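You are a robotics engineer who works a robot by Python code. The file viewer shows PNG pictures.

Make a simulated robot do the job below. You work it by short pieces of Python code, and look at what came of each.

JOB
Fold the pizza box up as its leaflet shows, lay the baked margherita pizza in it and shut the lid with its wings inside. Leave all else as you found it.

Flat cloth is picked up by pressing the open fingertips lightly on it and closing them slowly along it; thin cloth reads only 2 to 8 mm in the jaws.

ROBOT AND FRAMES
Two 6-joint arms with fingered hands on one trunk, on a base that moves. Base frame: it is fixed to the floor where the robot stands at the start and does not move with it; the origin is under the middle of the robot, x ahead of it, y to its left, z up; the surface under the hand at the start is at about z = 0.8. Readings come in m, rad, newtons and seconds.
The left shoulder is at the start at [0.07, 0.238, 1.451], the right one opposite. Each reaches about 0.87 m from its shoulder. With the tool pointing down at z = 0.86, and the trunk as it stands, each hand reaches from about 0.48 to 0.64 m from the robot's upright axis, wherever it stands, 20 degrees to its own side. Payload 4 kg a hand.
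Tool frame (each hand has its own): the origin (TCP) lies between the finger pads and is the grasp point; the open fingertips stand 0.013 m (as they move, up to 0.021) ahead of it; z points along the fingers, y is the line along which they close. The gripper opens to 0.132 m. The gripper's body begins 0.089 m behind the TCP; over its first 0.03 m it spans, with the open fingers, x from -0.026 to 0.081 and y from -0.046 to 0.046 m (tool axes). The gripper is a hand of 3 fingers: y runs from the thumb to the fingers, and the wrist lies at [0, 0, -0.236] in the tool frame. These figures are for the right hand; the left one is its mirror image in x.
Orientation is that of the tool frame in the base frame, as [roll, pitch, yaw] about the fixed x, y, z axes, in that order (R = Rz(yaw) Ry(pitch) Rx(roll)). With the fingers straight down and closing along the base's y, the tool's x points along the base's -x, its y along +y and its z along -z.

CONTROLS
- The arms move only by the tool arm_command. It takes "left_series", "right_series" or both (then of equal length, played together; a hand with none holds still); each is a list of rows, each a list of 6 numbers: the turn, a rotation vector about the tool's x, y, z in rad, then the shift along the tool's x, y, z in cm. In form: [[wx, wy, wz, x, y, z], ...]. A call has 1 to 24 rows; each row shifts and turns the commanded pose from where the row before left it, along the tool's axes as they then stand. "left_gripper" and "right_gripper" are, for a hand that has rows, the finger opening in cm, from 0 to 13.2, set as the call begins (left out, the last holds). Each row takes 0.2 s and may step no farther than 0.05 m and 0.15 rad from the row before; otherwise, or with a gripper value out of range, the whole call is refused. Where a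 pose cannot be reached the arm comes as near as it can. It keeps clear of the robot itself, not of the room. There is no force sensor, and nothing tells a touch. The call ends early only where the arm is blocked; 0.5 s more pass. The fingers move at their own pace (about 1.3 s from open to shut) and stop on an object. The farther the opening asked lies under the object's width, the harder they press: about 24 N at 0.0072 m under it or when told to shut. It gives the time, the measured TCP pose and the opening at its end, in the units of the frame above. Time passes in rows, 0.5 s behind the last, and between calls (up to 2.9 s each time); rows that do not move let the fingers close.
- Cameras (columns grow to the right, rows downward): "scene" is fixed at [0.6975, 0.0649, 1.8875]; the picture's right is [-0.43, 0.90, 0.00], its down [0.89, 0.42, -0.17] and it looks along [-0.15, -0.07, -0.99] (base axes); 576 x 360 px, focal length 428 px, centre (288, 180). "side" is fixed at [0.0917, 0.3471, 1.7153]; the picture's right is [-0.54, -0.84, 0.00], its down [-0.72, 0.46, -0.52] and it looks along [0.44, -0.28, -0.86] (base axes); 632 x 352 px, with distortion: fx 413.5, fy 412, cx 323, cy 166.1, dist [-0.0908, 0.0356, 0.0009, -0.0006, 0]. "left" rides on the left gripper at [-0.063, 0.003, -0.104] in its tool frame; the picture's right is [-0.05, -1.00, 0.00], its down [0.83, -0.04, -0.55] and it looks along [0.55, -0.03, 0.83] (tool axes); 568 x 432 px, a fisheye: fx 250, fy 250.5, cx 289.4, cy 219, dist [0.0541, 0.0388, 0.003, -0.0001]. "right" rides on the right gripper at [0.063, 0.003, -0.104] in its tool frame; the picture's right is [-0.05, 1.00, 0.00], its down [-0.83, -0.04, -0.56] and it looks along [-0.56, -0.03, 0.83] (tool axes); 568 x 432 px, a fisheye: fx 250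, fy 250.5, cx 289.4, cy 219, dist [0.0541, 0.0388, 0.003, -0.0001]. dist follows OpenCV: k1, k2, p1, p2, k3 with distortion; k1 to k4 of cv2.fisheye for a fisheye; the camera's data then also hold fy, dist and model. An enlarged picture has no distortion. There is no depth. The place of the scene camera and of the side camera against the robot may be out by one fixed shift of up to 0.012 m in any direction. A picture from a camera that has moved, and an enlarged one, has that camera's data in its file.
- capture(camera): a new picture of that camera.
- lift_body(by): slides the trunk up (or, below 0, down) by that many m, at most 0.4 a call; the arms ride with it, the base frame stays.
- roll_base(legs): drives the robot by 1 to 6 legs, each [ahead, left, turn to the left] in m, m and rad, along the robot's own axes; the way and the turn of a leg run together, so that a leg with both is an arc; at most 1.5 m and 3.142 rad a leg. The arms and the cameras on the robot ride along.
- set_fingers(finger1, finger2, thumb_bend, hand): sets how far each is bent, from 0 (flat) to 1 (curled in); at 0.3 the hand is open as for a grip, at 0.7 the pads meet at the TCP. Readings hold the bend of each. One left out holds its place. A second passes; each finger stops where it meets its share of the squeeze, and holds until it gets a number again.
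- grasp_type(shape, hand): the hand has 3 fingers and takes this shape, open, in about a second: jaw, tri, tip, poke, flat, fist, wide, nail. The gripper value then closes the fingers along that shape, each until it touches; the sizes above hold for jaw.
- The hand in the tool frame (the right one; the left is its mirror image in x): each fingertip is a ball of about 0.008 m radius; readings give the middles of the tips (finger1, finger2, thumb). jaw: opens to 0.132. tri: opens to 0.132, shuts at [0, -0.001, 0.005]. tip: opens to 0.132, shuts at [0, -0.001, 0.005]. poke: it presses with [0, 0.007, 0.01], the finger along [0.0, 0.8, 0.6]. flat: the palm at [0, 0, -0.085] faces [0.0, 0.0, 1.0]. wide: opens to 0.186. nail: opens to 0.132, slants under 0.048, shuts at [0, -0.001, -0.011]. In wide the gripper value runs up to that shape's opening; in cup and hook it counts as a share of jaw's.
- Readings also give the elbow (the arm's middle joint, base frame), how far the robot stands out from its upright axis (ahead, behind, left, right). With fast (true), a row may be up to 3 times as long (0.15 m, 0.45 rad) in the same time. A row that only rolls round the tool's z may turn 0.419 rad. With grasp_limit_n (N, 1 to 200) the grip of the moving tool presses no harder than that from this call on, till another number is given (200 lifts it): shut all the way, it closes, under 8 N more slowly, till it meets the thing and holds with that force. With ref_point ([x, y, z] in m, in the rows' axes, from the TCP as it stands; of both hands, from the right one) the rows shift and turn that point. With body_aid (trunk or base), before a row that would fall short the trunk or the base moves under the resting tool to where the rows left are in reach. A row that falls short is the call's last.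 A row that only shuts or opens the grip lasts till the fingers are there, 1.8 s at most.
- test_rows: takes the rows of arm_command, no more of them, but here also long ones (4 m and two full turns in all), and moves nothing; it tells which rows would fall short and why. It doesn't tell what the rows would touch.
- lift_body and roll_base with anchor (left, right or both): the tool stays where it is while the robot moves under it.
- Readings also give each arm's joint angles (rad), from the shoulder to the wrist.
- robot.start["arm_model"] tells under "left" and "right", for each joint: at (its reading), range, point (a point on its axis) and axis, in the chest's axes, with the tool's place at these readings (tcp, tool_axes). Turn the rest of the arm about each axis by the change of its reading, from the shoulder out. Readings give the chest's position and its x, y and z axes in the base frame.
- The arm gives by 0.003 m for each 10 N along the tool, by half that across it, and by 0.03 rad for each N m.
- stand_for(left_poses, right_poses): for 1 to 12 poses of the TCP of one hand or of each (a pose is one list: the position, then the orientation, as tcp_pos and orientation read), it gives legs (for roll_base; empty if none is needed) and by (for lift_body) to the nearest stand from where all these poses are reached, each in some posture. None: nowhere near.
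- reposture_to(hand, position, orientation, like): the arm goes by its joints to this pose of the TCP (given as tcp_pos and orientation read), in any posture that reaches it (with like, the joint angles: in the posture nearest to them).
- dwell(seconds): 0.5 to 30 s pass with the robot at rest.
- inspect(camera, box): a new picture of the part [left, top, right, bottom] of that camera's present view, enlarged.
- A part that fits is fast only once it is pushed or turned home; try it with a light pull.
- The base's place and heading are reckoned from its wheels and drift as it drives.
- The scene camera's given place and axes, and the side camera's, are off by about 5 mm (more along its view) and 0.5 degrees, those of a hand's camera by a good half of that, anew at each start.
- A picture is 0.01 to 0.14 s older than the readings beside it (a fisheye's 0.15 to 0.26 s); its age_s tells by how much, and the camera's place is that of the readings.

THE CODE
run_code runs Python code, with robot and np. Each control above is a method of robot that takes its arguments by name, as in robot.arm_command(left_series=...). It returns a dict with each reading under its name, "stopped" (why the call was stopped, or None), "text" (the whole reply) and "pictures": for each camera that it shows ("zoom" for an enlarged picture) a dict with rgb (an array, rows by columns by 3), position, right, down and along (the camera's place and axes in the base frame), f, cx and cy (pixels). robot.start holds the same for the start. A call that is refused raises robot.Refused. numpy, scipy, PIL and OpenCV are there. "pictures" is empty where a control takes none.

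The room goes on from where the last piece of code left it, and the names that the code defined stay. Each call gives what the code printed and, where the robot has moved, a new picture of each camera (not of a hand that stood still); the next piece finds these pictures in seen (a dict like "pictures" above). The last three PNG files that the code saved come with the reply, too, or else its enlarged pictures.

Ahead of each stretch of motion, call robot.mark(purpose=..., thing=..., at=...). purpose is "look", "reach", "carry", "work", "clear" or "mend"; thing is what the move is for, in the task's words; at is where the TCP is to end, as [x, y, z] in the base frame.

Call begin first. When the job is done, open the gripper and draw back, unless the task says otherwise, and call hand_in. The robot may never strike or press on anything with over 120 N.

Request:
begin()

```text
The code runs in /workdir/runs/start0.
clock: 0.0
left_tcp_pos: [0.5122, 0.2483, 0.9867]
left_orientation: [3.141, -0.001, 3.141]
left_finger_gap: 0.1321
left_shape: jaw
left_bend: [0.3, 0.3, 0.3]
left_fingertips: [[-0.0119, 0.0747, 0.0048], [0.0123, 0.0738, 0.0053], [0.0004, -0.0753, 0.0043]]
left_joint angles: [0.319, 0.028, 0.0, 1.562, 0.028, -1.88, 1.571]
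left_elbow: [0.1986, 0.2482, 1.1576]
right_tcp_pos: [0.5593, -0.181, 1.0626]
right_orientation: [-3.141, -0.001, -3.141]
right_finger_gap: 0.1319
right_shape: jaw
right_bend: [0.3, 0.3, 0.3]
right_fingertips: [[0.0122, 0.0733, 0.005], [-0.0119, 0.073, 0.0051], [0.0001, -0.0748, 0.0037]]
right_joint angles: [0.538, -0.15, 0.0, 1.471, -0.143, -2.007, -1.555]
right_elbow: [0.2594, -0.1911, 1.1935]
trunk travel left (down, up): [-0.897, 0.043]
robot x, y, heading: [-0.001, -0.0011, 0.001]
stands out: [0.599, 0.235, 0.331, 0.3]
chest position: [0.0038, 0.0009, 1.4511]
chest axes: [[1.0, 0.0, -0.0028], [0.0, 1.0, -0.0002], [0.0028, 0.0002, 1.0]]
at 0 s; pictures: scene, right, left, side
```

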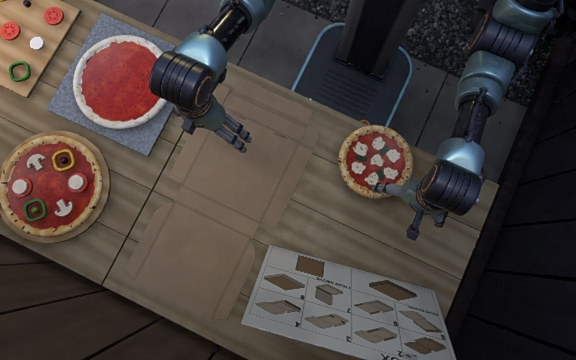

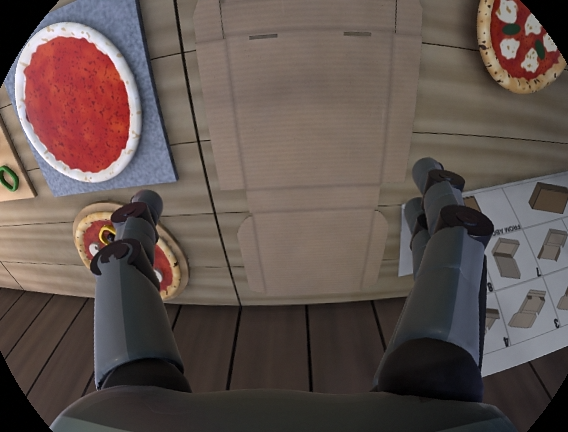

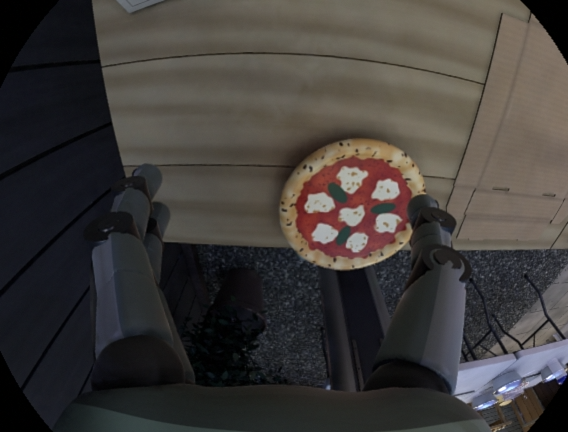

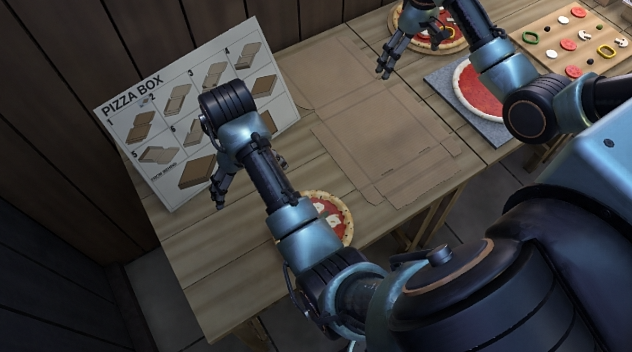

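```python
import pprint
print(robot.start.keys())
pprint.pprint(robot.start['arm_model'])
for k,v in robot.start['pictures'].items():
    print(k,{a:(b if a!='rgb' else b.shape) for a,b in v.items()})
r1=robot.inspect(camera='scene',box=[235,235,460,360])
r2=robot.inspect(camera='side',box=[85,10,305,220])
r3=robot.inspect(camera='scene',box=[100,60,340,330])
print(r1['text'])
```

```text
dict_keys(['stopped', 'text', 'clock', 'left_tcp_pos', 'left_orientation', 'left_finger_gap', 'left_shape', 'left_bend', 'left_fingertips', 'left_joint angles', 'left_elbow', 'right_tcp_pos', 'right_orientation', 'right_finger_gap', 'right_shape', 'right_bend', 'right_fingertips', 'right_joint angles', 'right_elbow', 'trunk travel left (down, up)', 'robot x, y, heading', 'stands out', 'chest position', 'chest axes', 'pictures', 'arm_model'])
{'left': {'at': [0.3194, 0.02793, 0.0, 1.56155, 0.02775, -1.87902, 1.57045],
          'axis': [[0.0, -1.0, -0.0002],
                   [0.9485, -0.0001, 0.3167],
                   [0.0, 0.0, 0.0],
                   [0.0088, -0.9996, -0.0267],
                   [-0.9514, -0.0002, -0.3078],
                   [0.0003, -1.0, -0.0003],
                   [-0.0047, -0.0003, 1.0]],
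          'point': [[0.0659, 0.1675, 0.0007],
                    [0.0659, 0.2373, 0.0007],
                    [0.0964, 0.24, -0.0905],
                    [0.1958, 0.2463, -0.2938],
                    [0.301, 0.2472, -0.2911],
                    [0.5051, 0.2472, -0.2251],
                    [0.5054, 0.2472, -0.2801]],
          'range': [[-1.15192, 2.96706],
                    [-0.40143, 2.56563],
                    [0.0, 0.0],
                    [0.03491, 2.51327],
                    [-2.86234, 2.86234],
                    [-2.00713, 2.00713],
                    [-3.00197, 3.00197]],
          'slides': [False, False, False, False, False, False, False],
          'tcp': [0.5062, 0.2473, -0.4615],
          'tool_axes': [[-1.0, 0.0, -0.0047],
                        [0.0, 1.0, 0.0003],
                        [0.0047, 0.0003, -1.0]]},
 'right': {'at': [0.53721,
                  -0.15027,
                  0.0,
                  1.47044,
                  -0.14242,
                  -2.00695,
                  -1.55439],
           'axis': [[0.0, -1.0, -0.0002],
                    [-0.8577, 0.0001, -0.5142],
                    [0.0, 0.0, 0.0],
                    [0.0769, -0.9887, -0.1286],
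                    [0.9043, 0.0149, 0.4267],
                    [0.0166, -0.9999, -0.0002],
                    [0.0046, 0.0003, -1.0]],
           'point': [[0.0659, -0.1682, 0.0006],
                     [0.0659, -0.238, 0.0006],
                     [0.1148, -0.2236, -0.081],
                     [0.2546, -0.19, -0.2559],
                     [0.3584, -0.184, -0.2396],
                     [0.5524, -0.1808, -0.148],
                     [0.5526, -0.1808, -0.203]],
           'range': [[-1.15192, 2.96706],
                     [-0.40143, 2.56563],
                     [0.0, 0.0],
                     [0.03491, 2.51327],
                     [-2.86234, 2.86234],
                     [-2.00713, 2.00713],
                     [-3.00197, 3.00197]],
           'slides': [False, False, False, False, False, False, False],
           'tcp': [0.5535, -0.1808, -0.3844],
           'tool_axes': [[-1.0, -0.0001, -0.0046],
                         [-0.0001, 1.0, 0.0003],
                         [0.0046, 0.0003, -1.0]]}}
scene {'position': array([0.6975, 0.0649, 1.8875]), 'right': array([-0.4277,  0.9039,  0.    ]), 'down': array([ 0.8914,  0.4218, -0.1658]), 'along': array([-0.1499, -0.0709, -0.9862]), 'f': 427.9, 'cx': 288.0, 'cy': 180.0, 'age_s': 0.063, 'rgb': (360, 576, 3)}
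right {'position': array([ 0.4958, -0.1766,  1.1678]), 'right': array([ 5.060e-02,  9.988e-01, -2.000e-04]), 'down': array([ 0.8315, -0.042 ,  0.5538]), 'along': array([ 0.553 , -0.0281, -0.8327]), 'f': 250.0, 'cx': 289.4, 'cy': 219.0, 'fy': 250.5, 'dist': array([ 0.0541,  0.0388,  0.003 , -0.0001]), 'model': 'fisheye', 'age_s': 0.241, 'rgb': (432, 568, 3)}
left {'position': array([0.5764, 0.2517, 1.0895]), 'right': array([ 5.080e-02, -9.988e-01, -1.000e-04]), 'down': array([-0.831 , -0.0424,  0.5547]), 'along': array([-0.554 , -0.028 , -0.8321]), 'f': 250.0, 'cx': 289.4, 'cy': 219.0, 'fy': 250.5, 'dist': array([ 0.0541,  0.0388,  0.003 , -0.0001]), 'model': 'fisheye', 'age_s': 0.245, 'rgb': (432, 568, 3)}
side {'position': array([0.0917, 0.3471, 1.7153]), 'right': array([-0.54  , -0.8417,  0.    ]), 'down': array([-0.7203,  0.4622, -0.5172]), 'along': array([ 0.4353, -0.2793, -0.8559]), 'f': 413.5, 'cx': 323.0, 'cy': 166.1, 'fy': 412.0, 'dist': array([-0.0908,  0.0356,  0.0009, -0.0006,  0.    ]), 'model': 'radial', 'age_s': 0.104, 'rgb': (352, 632, 3)}
2.56 times; it has an f, cx and cy of its own
at 0 s; pictures: 002_zoom.png, 003_zoom.png, 004_zoom.png
```

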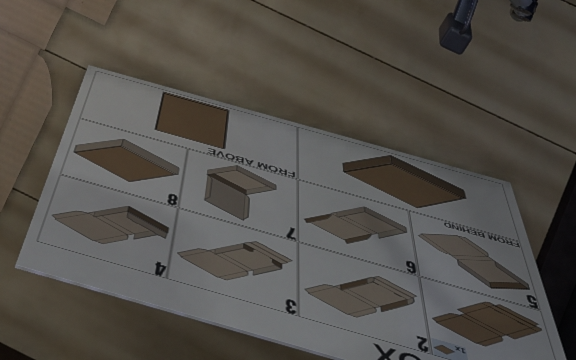

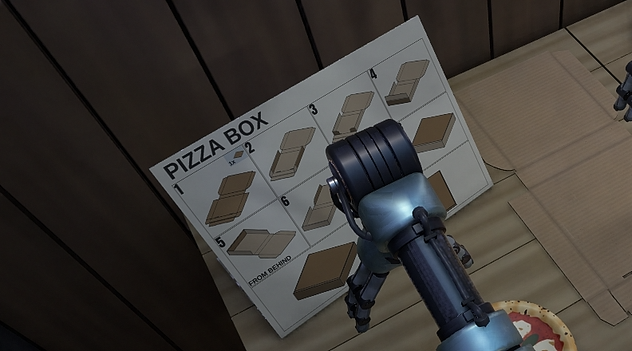

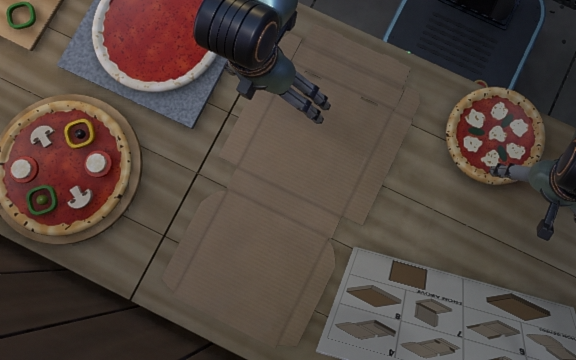

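```python
from PIL import Image
import cv2
def zoom(cam,box):
    r=robot.inspect(camera=cam,box=box)
    return r['pictures']['zoom']
def enh(a,g=1.8):
    a=a.astype(float); 
    lo,hi=np.percentile(a,0.5),np.percentile(a,99.7)
    return np.clip((a-lo)/(hi-lo)*255,0,255).astype(np.uint8)
def save(a,name,scale=1,rot=0):
    im=Image.fromarray(a)
    if scale!=1: im=im.resize((int(im.width*scale),int(im.height*scale)),Image.LANCZOS)
    if rot: im=im.rotate(rot,expand=True)
    im.save(name)
z1=zoom('scene',[340,300,436,360]); z2=zoom('scene',[250,285,346,345]); z3=zoom('scene',[255,250,351,310]); 
save(enh(z1['rgb']),'a.png',2,180);save(enh(z2['rgb']),'b.png',2,180);save(enh(z3['rgb']),'c.png',2,180)
print({a:b for a,b in z1.items() if a!='rgb'})
```

```text
{'position': array([0.6975, 0.0649, 1.8875]), 'right': array([-0.4277,  0.9039,  0.    ]), 'down': array([ 0.8914,  0.4218, -0.1658]), 'along': array([-0.1499, -0.0709, -0.9862]), 'f': 2567.5, 'cx': -312.0, 'cy': -720.0, 'age_s': 0.063}
at 0 s; pictures: a.png, b.png, c.png
```

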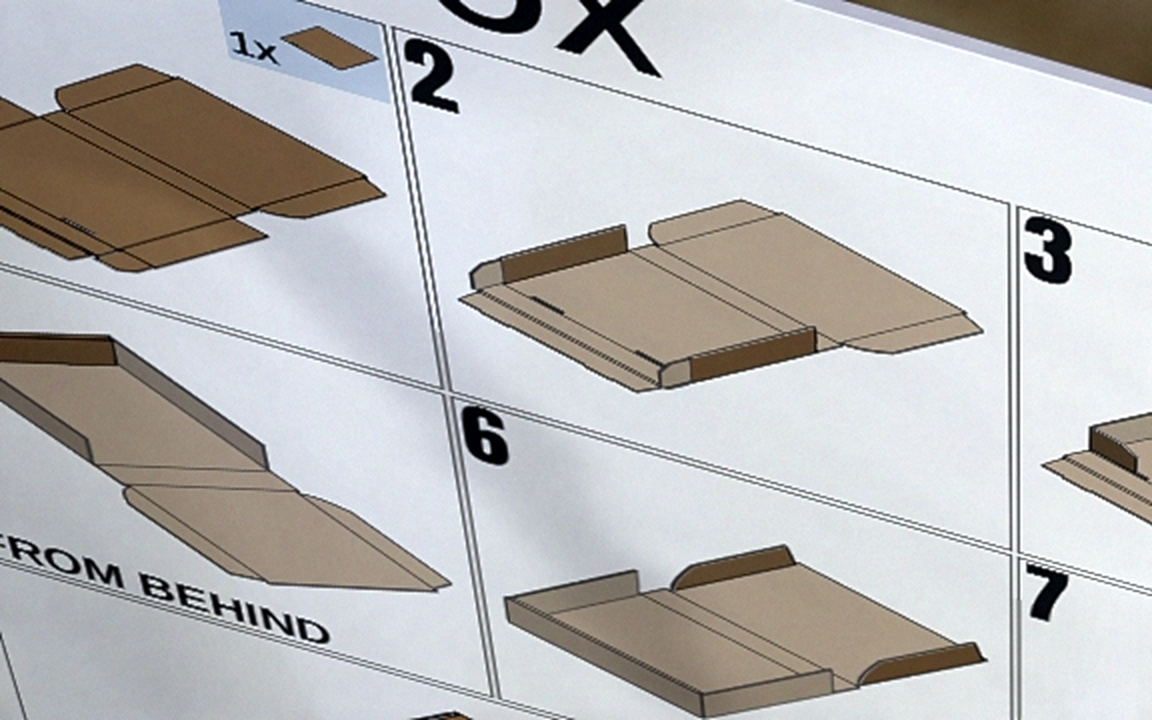

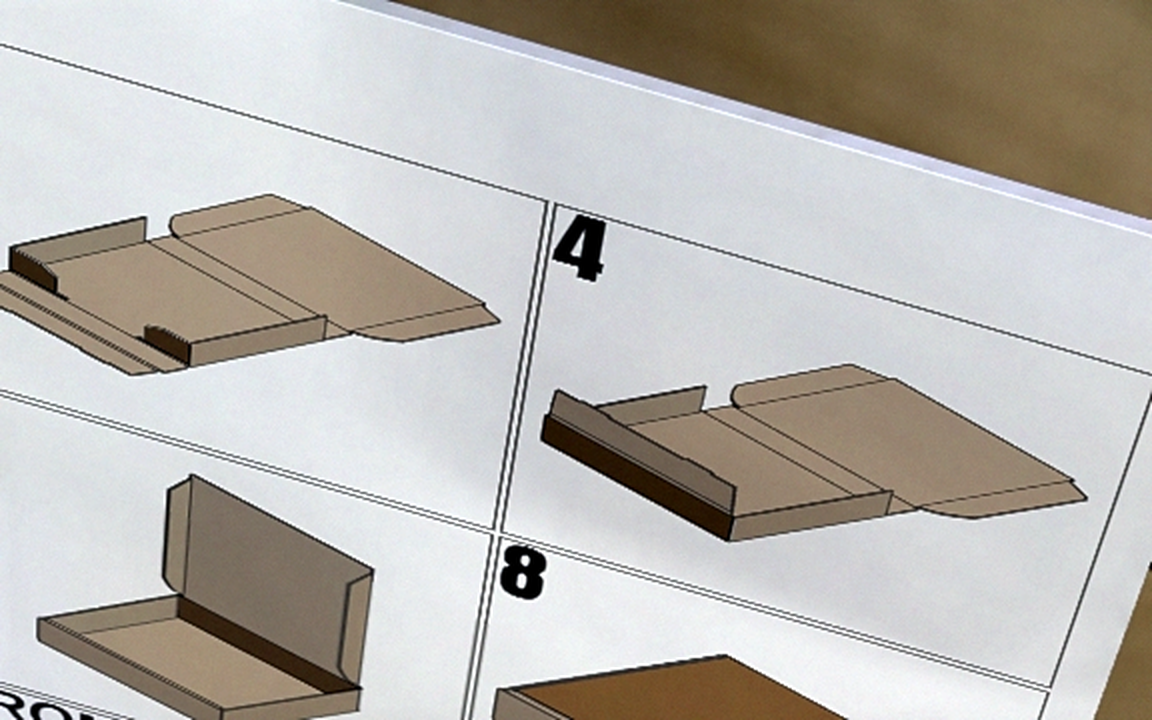

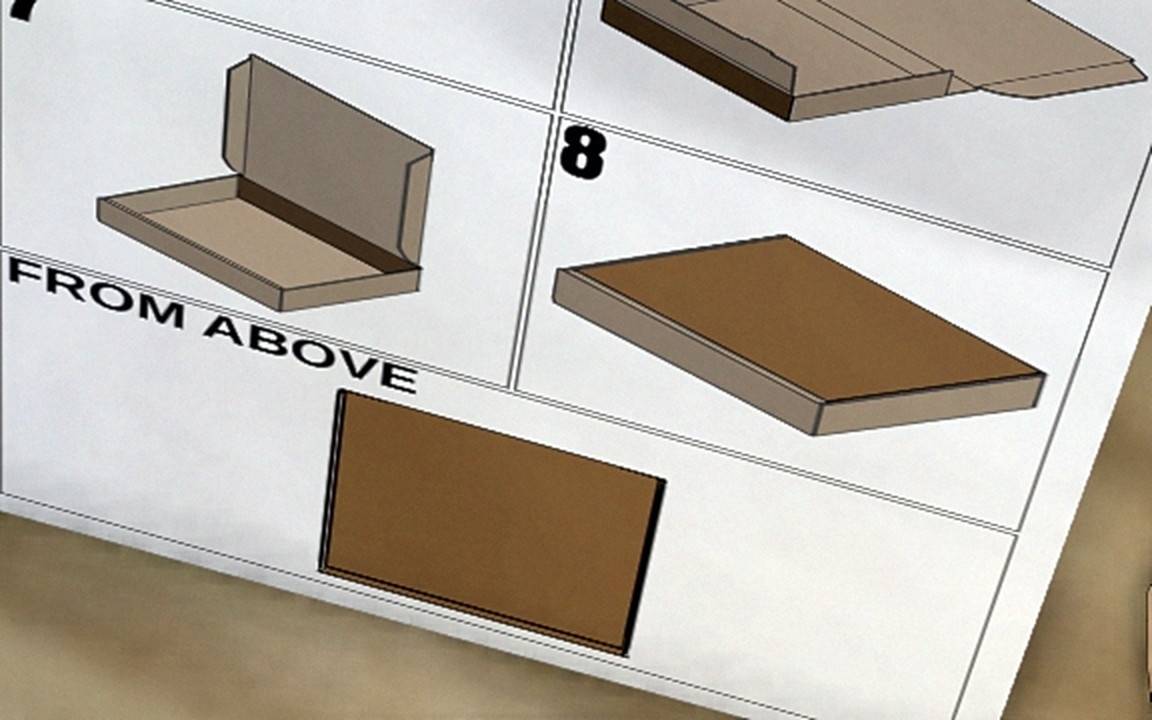

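```python
z1=zoom('scene',[370,290,466,350]); z2=zoom('side',[100,100,205,190]); z3=zoom('side',[330,80,490,220]); 
save(enh(z1['rgb']),'a.png',2,180);save(enh(z2['rgb']),'b.png',2,0);save(enh(z3['rgb']),'c.png',2,0)
```

```text
at 0 s; pictures: a.png, b.png, c.png
```

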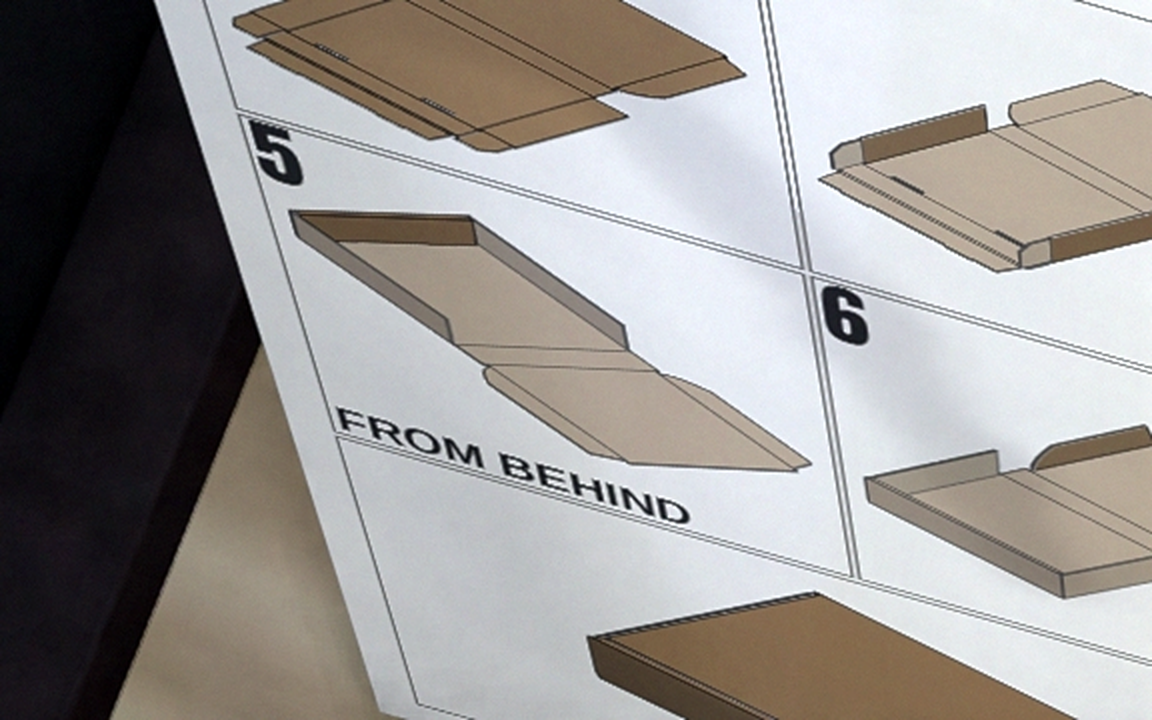

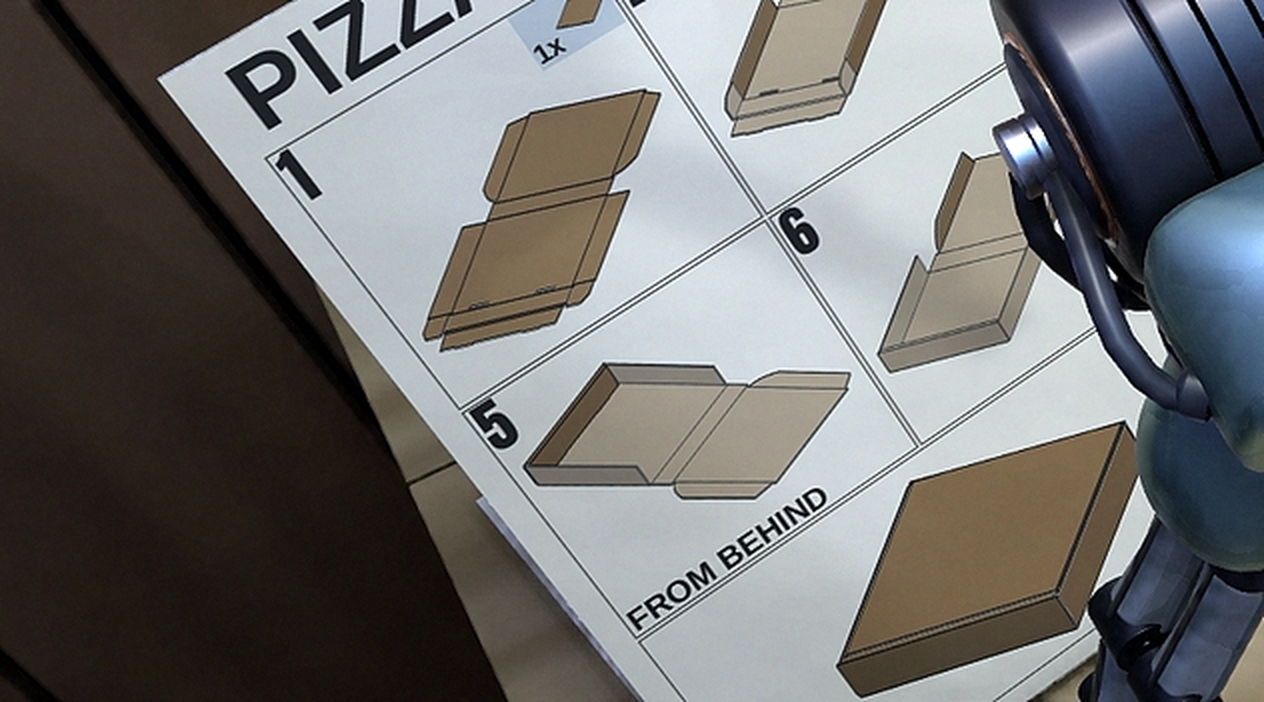

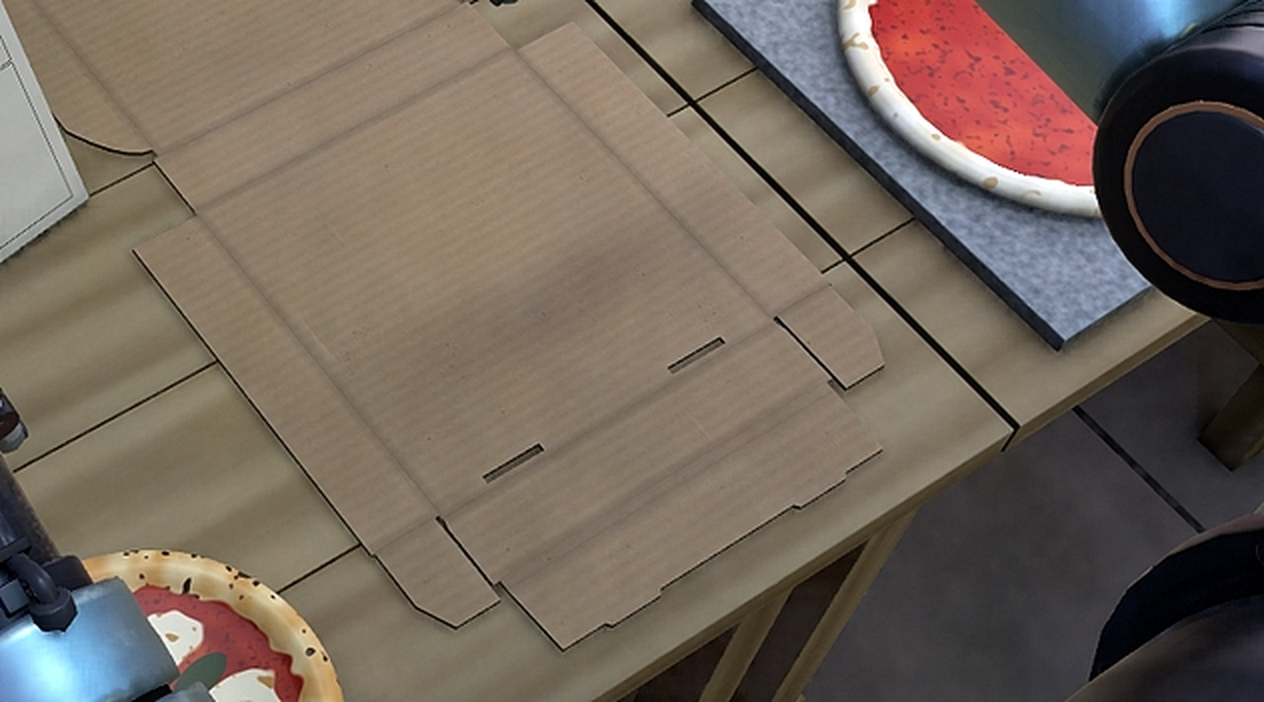

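```python
from scipy.spatial.transform import Rotation as Rot
from PIL import ImageDraw
def proj(c,P):
    P=np.asarray(P,float); d=P-c['position']
    x=d@c['right'];y=d@c['down'];z=d@c['along']
    a=x/z;b=y/z
    m=c.get('model')
    fy=c.get('fy',c['f'])
    if m=='radial':
        k1,k2,p1,p2,k3=c['dist'];r2=a*a+b*b
        s=1+k1*r2+k2*r2**2+k3*r2**3
        a,b=a*s+2*p1*a*b+p2*(r2+2*a*a),b*s+p1*(r2+2*b*b)+2*p2*a*b
    elif m=='fisheye':
        rr=np.hypot(x,y);th=np.arctan2(rr,z);k=c['dist']
        td=th*(1+k[0]*th**2+k[1]*th**4+k[2]*th**6+k[3]*th**8)
        a=x/np.maximum(rr,1e-9)*td;b=y/np.maximum(rr,1e-9)*td
    return np.stack([c['f']*a+c['cx'],fy*b+c['cy']],-1)
def ray(c,uv):
    u,v=uv; fy=c.get('fy',c['f']); a=(u-c['cx'])/c['f'];b=(v-c['cy'])/fy
    m=c.get('model')
    if m=='radial':
        p=cv2.undistortPoints(np.array([[[a,b]]],float),np.eye(3),np.array(c['dist']))[0,0];a,b=p
    elif m=='fisheye':
        td=np.hypot(a,b);th=td;k=c['dist']
        for i in range(30):
            f=th*(1+k[0]*th**2+k[1]*th**4+k[2]*th**6+k[3]*th**8)-td
            th-=f/(1+3*k[0]*th**2+5*k[1]*th**4+7*k[2]*th**6+9*k[3]*th**8)
        d=np.sin(th)*(a*c['right']+b*c['down'])/max(td,1e-9)+np.cos(th)*c['along']
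        return d/np.linalg.norm(d)
    d=a*c['right']+b*c['down']+c['along']; return d/np.linalg.norm(d)
def onz(c,uv,z):
    d=ray(c,uv); return c['position']+d*(z-c['position'][2])/d[2]
def tri(obs):
    A=np.zeros((3,3));b=np.zeros(3)
    for c,uv in obs:
        d=ray(c,uv);M=np.eye(3)-np.outer(d,d);A+=M;b+=M@c['position']
    P=np.linalg.solve(A,b)
    return P,[np.linalg.norm(np.cross(P-c['position'],ray(c,uv))) for c,uv in obs]
def ortho(cs,xr,yr,z,res=0.001,grid=0.05,e=True):
    # picture up = +x, left = +y
    if isinstance(cs,dict): cs=[cs]
    xs=np.arange(xr[1],xr[0],-res);ys=np.arange(yr[1],yr[0],-res)
    X,Y=np.meshgrid(xs,ys,indexing='ij');P=np.stack([X,Y,np.full_like(X,z)],-1)
    out=np.zeros(X.shape+(3,),np.uint8)
    for c in cs:
        uv=(proj(c,P)-0.5).astype(np.float32)
        im=cv2.remap(c['rgb'],uv[...,0],uv[...,1],cv2.INTER_CUBIC)
        h,w=c['rgb'].shape[:2]
        m=(uv[...,0]>1)&(uv[...,0]<w-2)&(uv[...,1]>1)&(uv[...,1]<h-2)
        out[m]=im[m]
    if e: out=enh(out)
    im=Image.fromarray(out);d=ImageDraw.Draw(im)
    if grid:
        for x in np.arange(np.ceil(xr[0]/grid)*grid,xr[1],grid):
            v=(xr[1]-x)/res; d.line([(0,v),(12,v)],fill=(0,255,255)); d.text((14,v-5),'%.2f'%x,fill=(0,255,255))
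            for y in np.arange(np.ceil(yr[0]/grid)*grid,yr[1],grid):
                u=(yr[1]-y)/res; d.line([(u-2,v),(u+2,v)],fill=(0,255,255));d.line([(u,v-2),(u,v+2)],fill=(0,255,255))
        for y in np.arange(np.ceil(yr[0]/grid)*grid,yr[1],grid):
            u=(yr[1]-y)/res; d.line([(u,0),(u,12)],fill=(0,255,255)); d.text((u-12,14),'%.2f'%y,fill=(0,255,255))
    return np.array(im)
def tiles(cam,box,w,h):
    out=[]
    l,t,r,b=box
    nx=int(np.ceil((r-l)/(w-6)));ny=int(np.ceil((b-t)/(h-6)))
    for x in np.linspace(l,r-w,nx):
        for y in np.linspace(t,b-h,ny):
            out.append(zoom(cam,[int(x),int(y),int(x)+w,int(y)+h]))
    return out
S0=robot.start['pictures']
Ts=tiles('scene',[90,50,430,360],144,90)
Td=tiles('side',[250,0,520,240],158,88)
save(ortho([S0['scene']]+Ts,(0.25,1.05),(-0.55,0.45),0.8),'a.png')
save(ortho([S0['side']]+Td,(0.25,1.05),(-0.55,0.45),0.8),'b.png')
save(ortho([S0['right']],(0.25,1.05),(-0.55,0.45),0.8),'c.png')
```

```text
at 0 s; pictures: a.png, b.png, c.png
```

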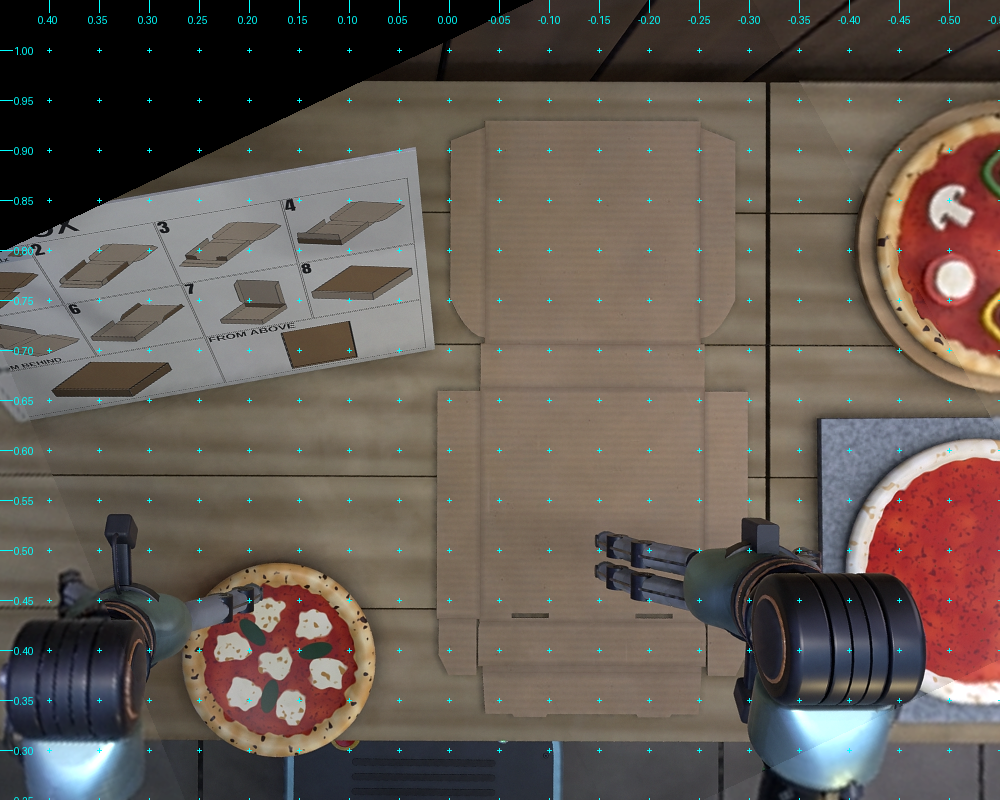

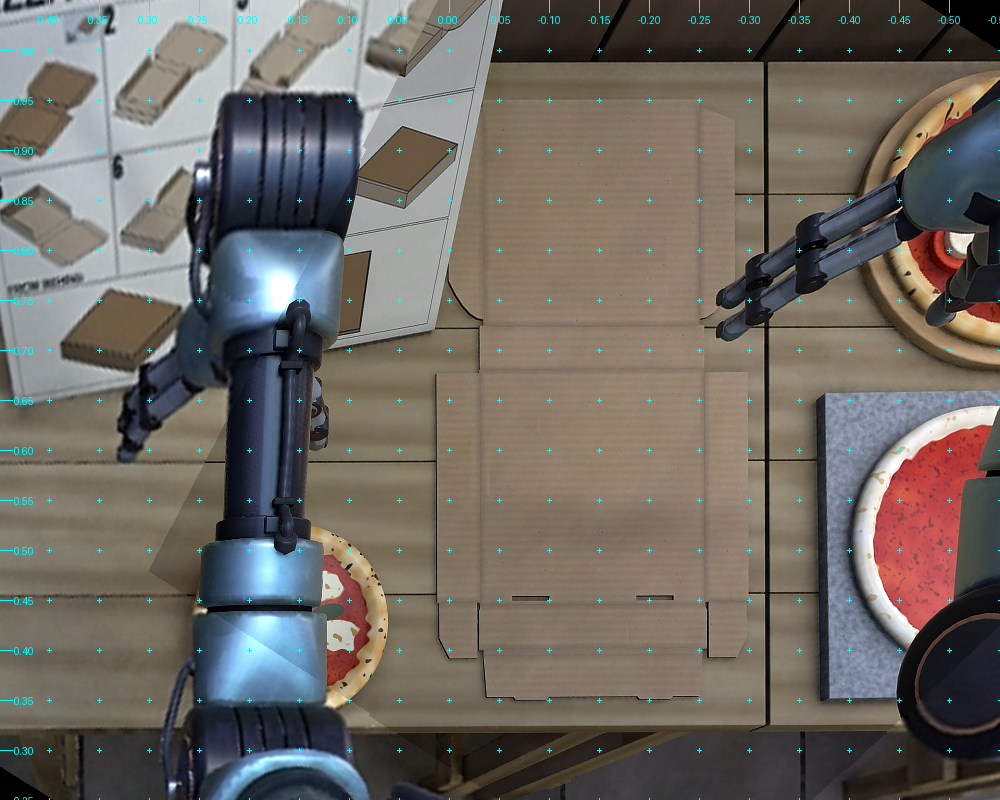

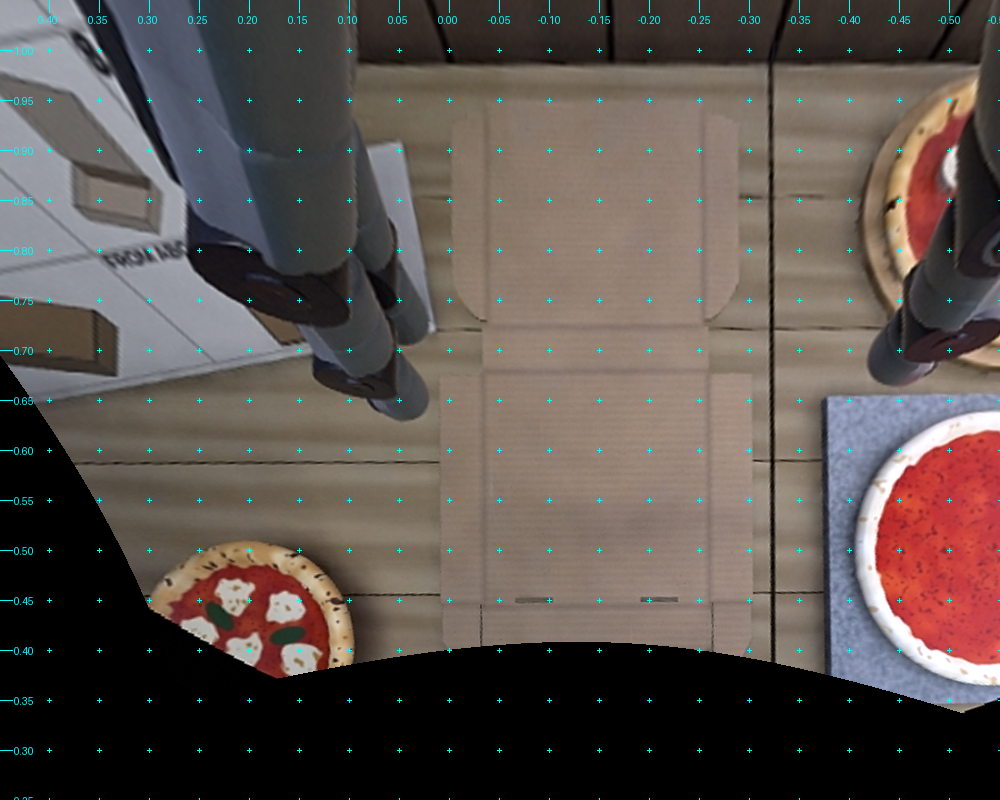

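```python
zp1=zoom('scene',[325,115,440,205]); zp2=zoom('left',[265,125,445,285]); zp3=zoom('side',[280,175,390,260]); zp4=zoom('right',[448,0,568,110])
save(enh(zp1['rgb']),'a.png',2);save(enh(zp2['rgb']),'b.png',2)
save(enh(zp3['rgb']),'c.png',2)
```

```text
at 0 s; pictures: a.png, b.png, c.png
```

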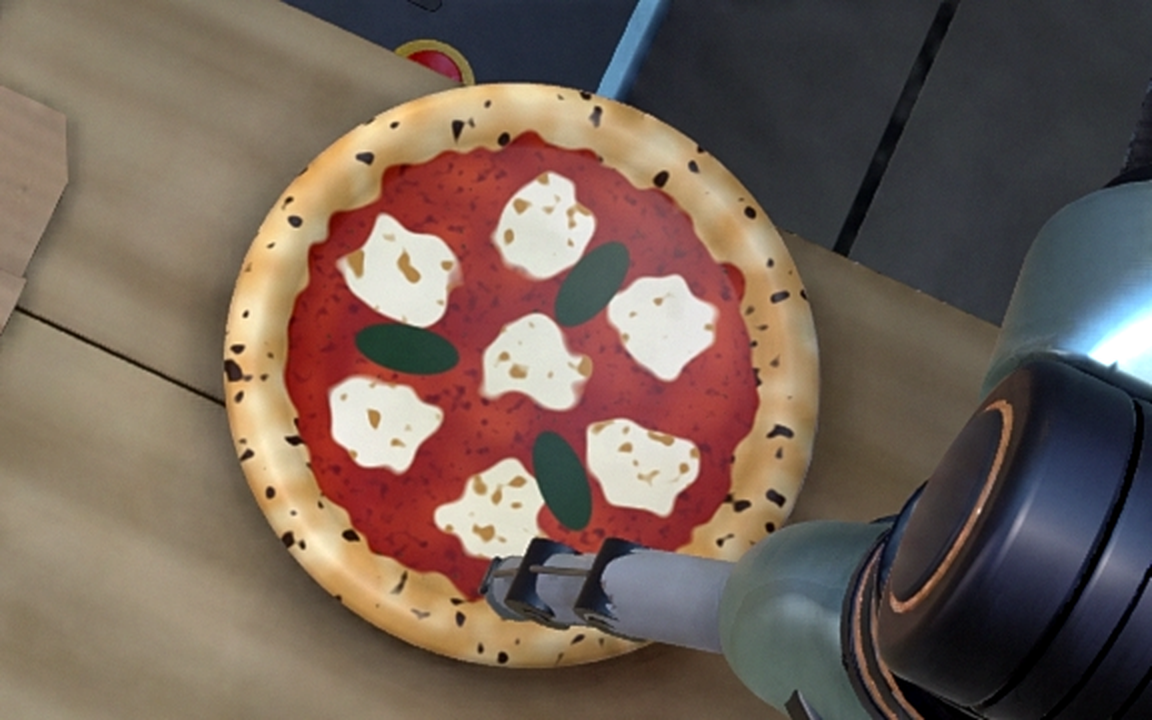

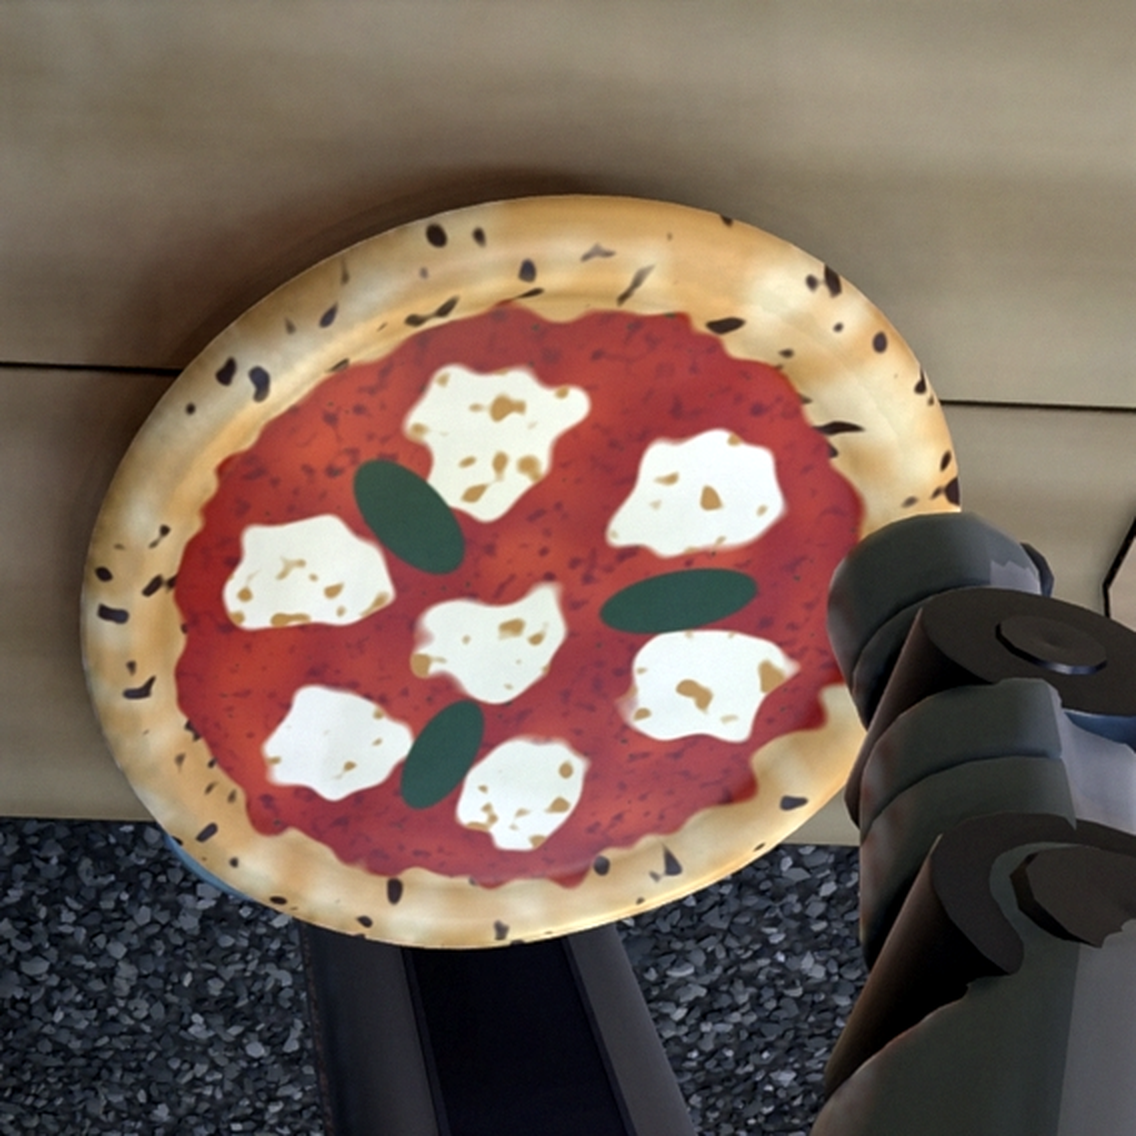

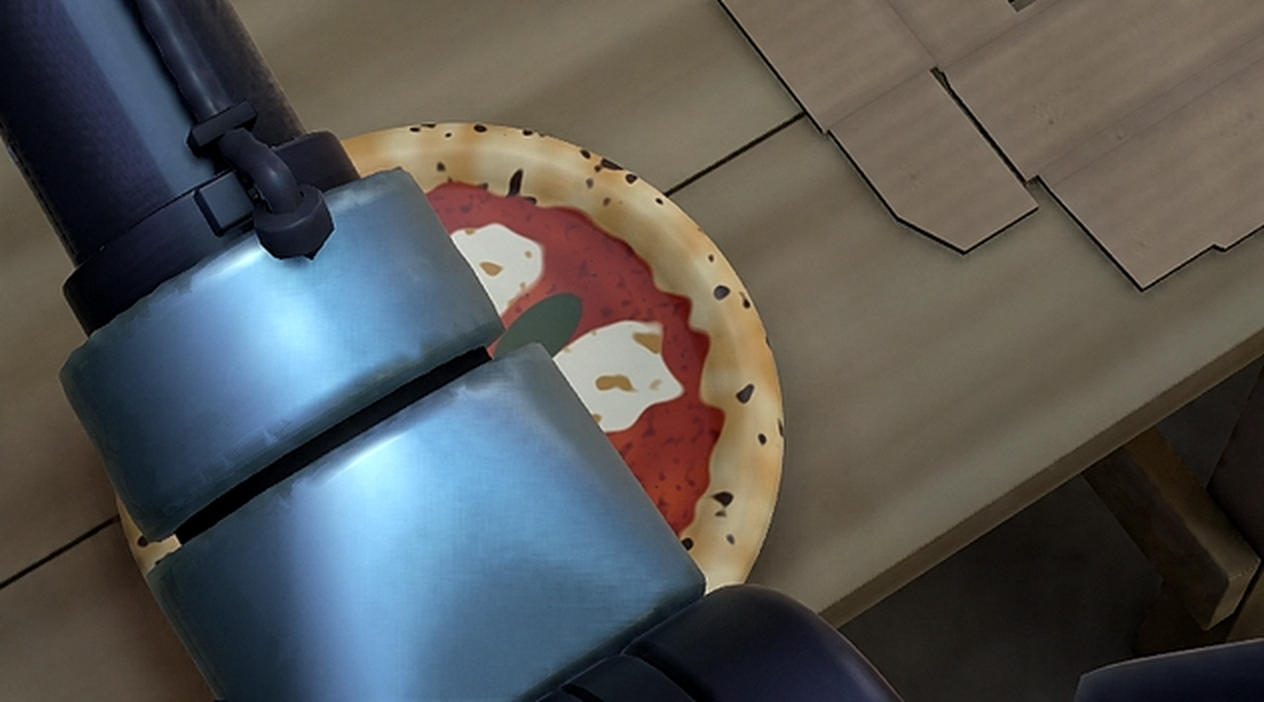

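```python
for a,b,c in [((408,268),(692,694),(615,383)),((375,418),(710,497),(490,268))]:
    a=np.array(a)/2;b=np.array(b)/2;c=np.array(c)/2
    print(tri([(zp1,a),(zp2,b),(zp3,c)]),tri([(zp2,b),(zp3,c)]))
TR=[zoom('right',b) for b in [[170,0,300,100],[300,0,430,100],[190,90,320,190],[300,90,430,190],[215,180,325,300],[300,180,410,300],[448,0,568,110]]]
TL=[zoom('left',b) for b in [[420,130,568,260],[440,0,568,140]]]
save(ortho([S0['right']]+TR,(0.33,0.98),(-0.33,0.05),0.8,res=0.0005,grid=0.05),'a.png')
save(ortho([S0['left']]+TL+[zp2],(0.28,0.75),(-0.33,0.35),0.8,res=0.0005,grid=0.05),'b.png')
save(ortho([S0['side']]+Td,(0.33,0.98),(-0.33,0.05),0.8,res=0.0005,grid=0.05),'c.png')
```

```text
(array([0.39689794, 0.12084202, 0.83822272]), [np.float64(0.010363400570691276), np.float64(0.008592422409510865), np.float64(0.0029421805735490676)]) (array([0.40239536, 0.1187126 , 0.83207958]), [np.float64(0.0019017727248493406), np.float64(0.0019017727248494944)])
(array([0.44595061, 0.13139857, 0.83984225]), [np.float64(0.010582334536783453), np.float64(0.009274911505110837), np.float64(0.0025220665891182627)]) (array([0.451852  , 0.12897467, 0.83206986]), [np.float64(0.0022443956850620225), np.float64(0.0022443956850620394)])
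at 0 s; pictures: a.png, b.png, c.png
```

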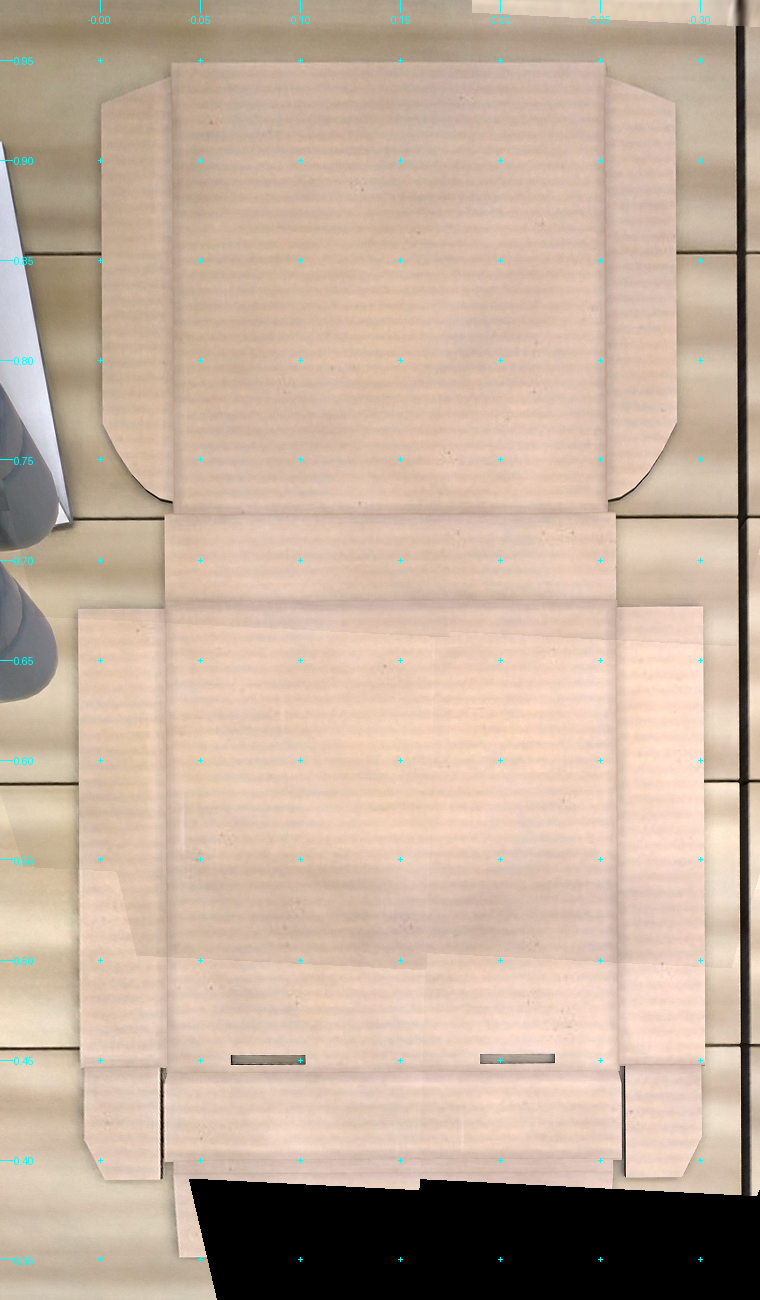

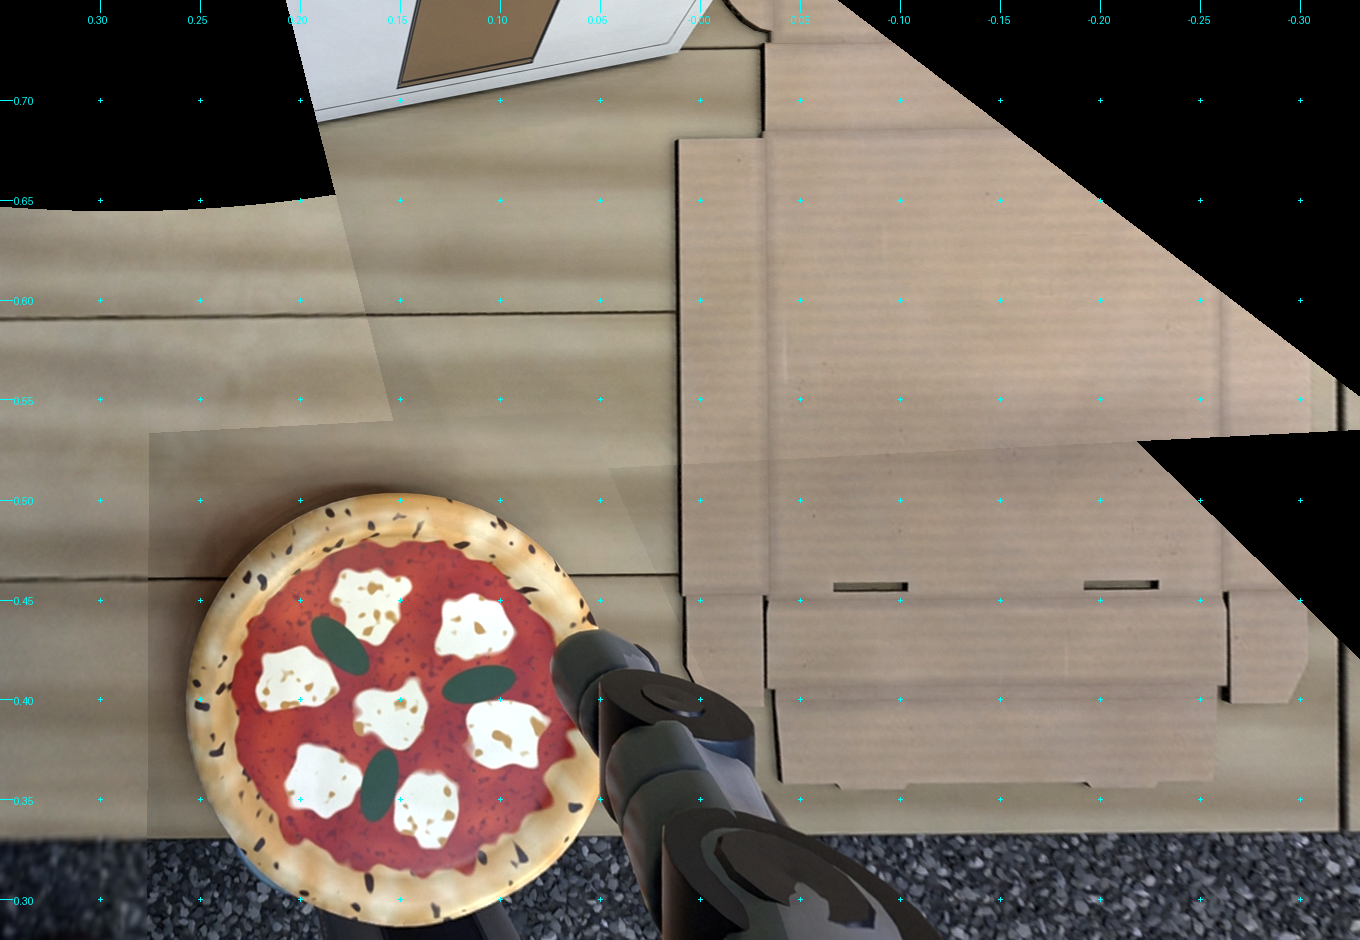

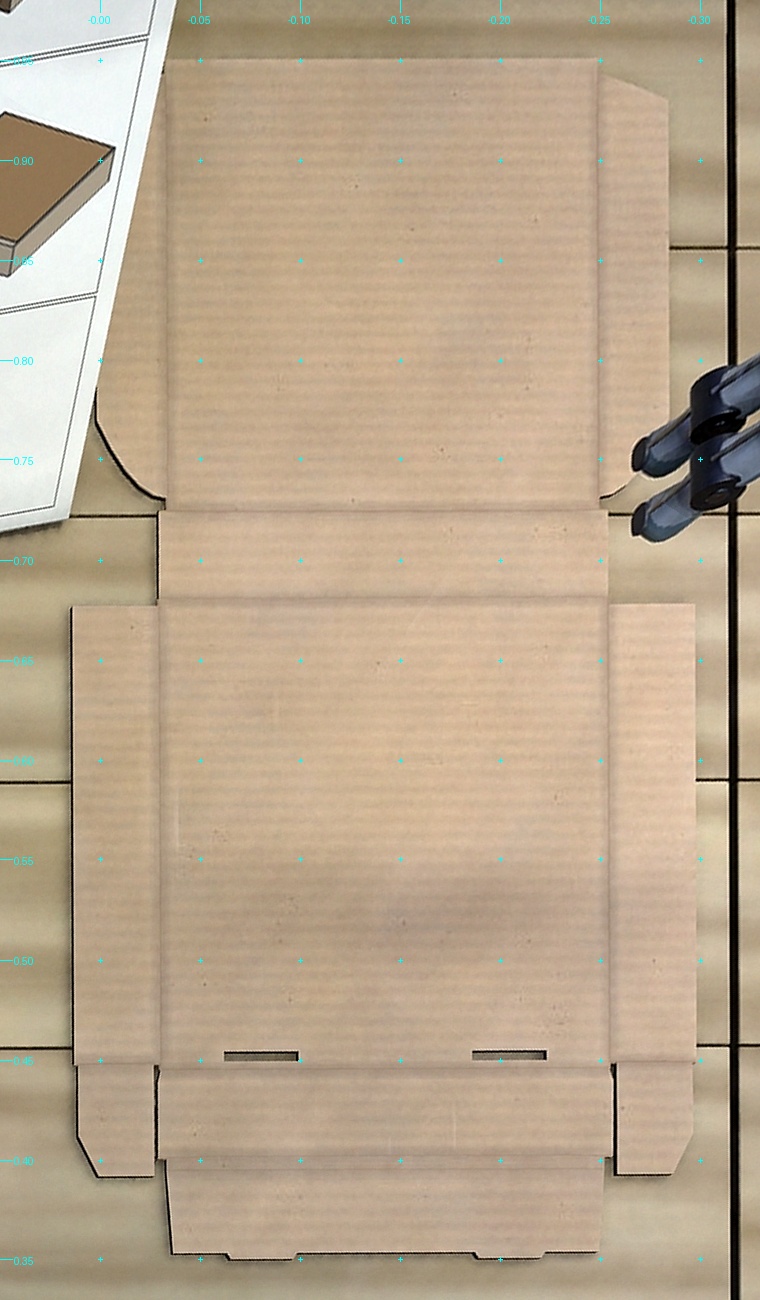

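```python
za=zoom('right',[95,175,195,275]); zb=zoom('right',[390,145,500,255]); zc=zoom('side',[345,20,450,85]); zd=zoom('scene',[175,95,271,165]); ze=zoom('side',[190,160,295,220]);zf=zoom('scene',[370,170,466,245])
def cat(ims,h=600):
    return np.concatenate([np.array(Image.fromarray(enh(i)).resize((int(i.shape[1]*h/i.shape[0]),h),Image.LANCZOS)) for i in ims],1)
save(cat([za['rgb'],zb['rgb']]),'a.png');save(cat([zc['rgb'],ze['rgb']],450),'b.png');save(cat([zd['rgb'],zf['rgb']],450),'c.png')
```

```text
at 0 s; pictures: a.png, b.png, c.png
```

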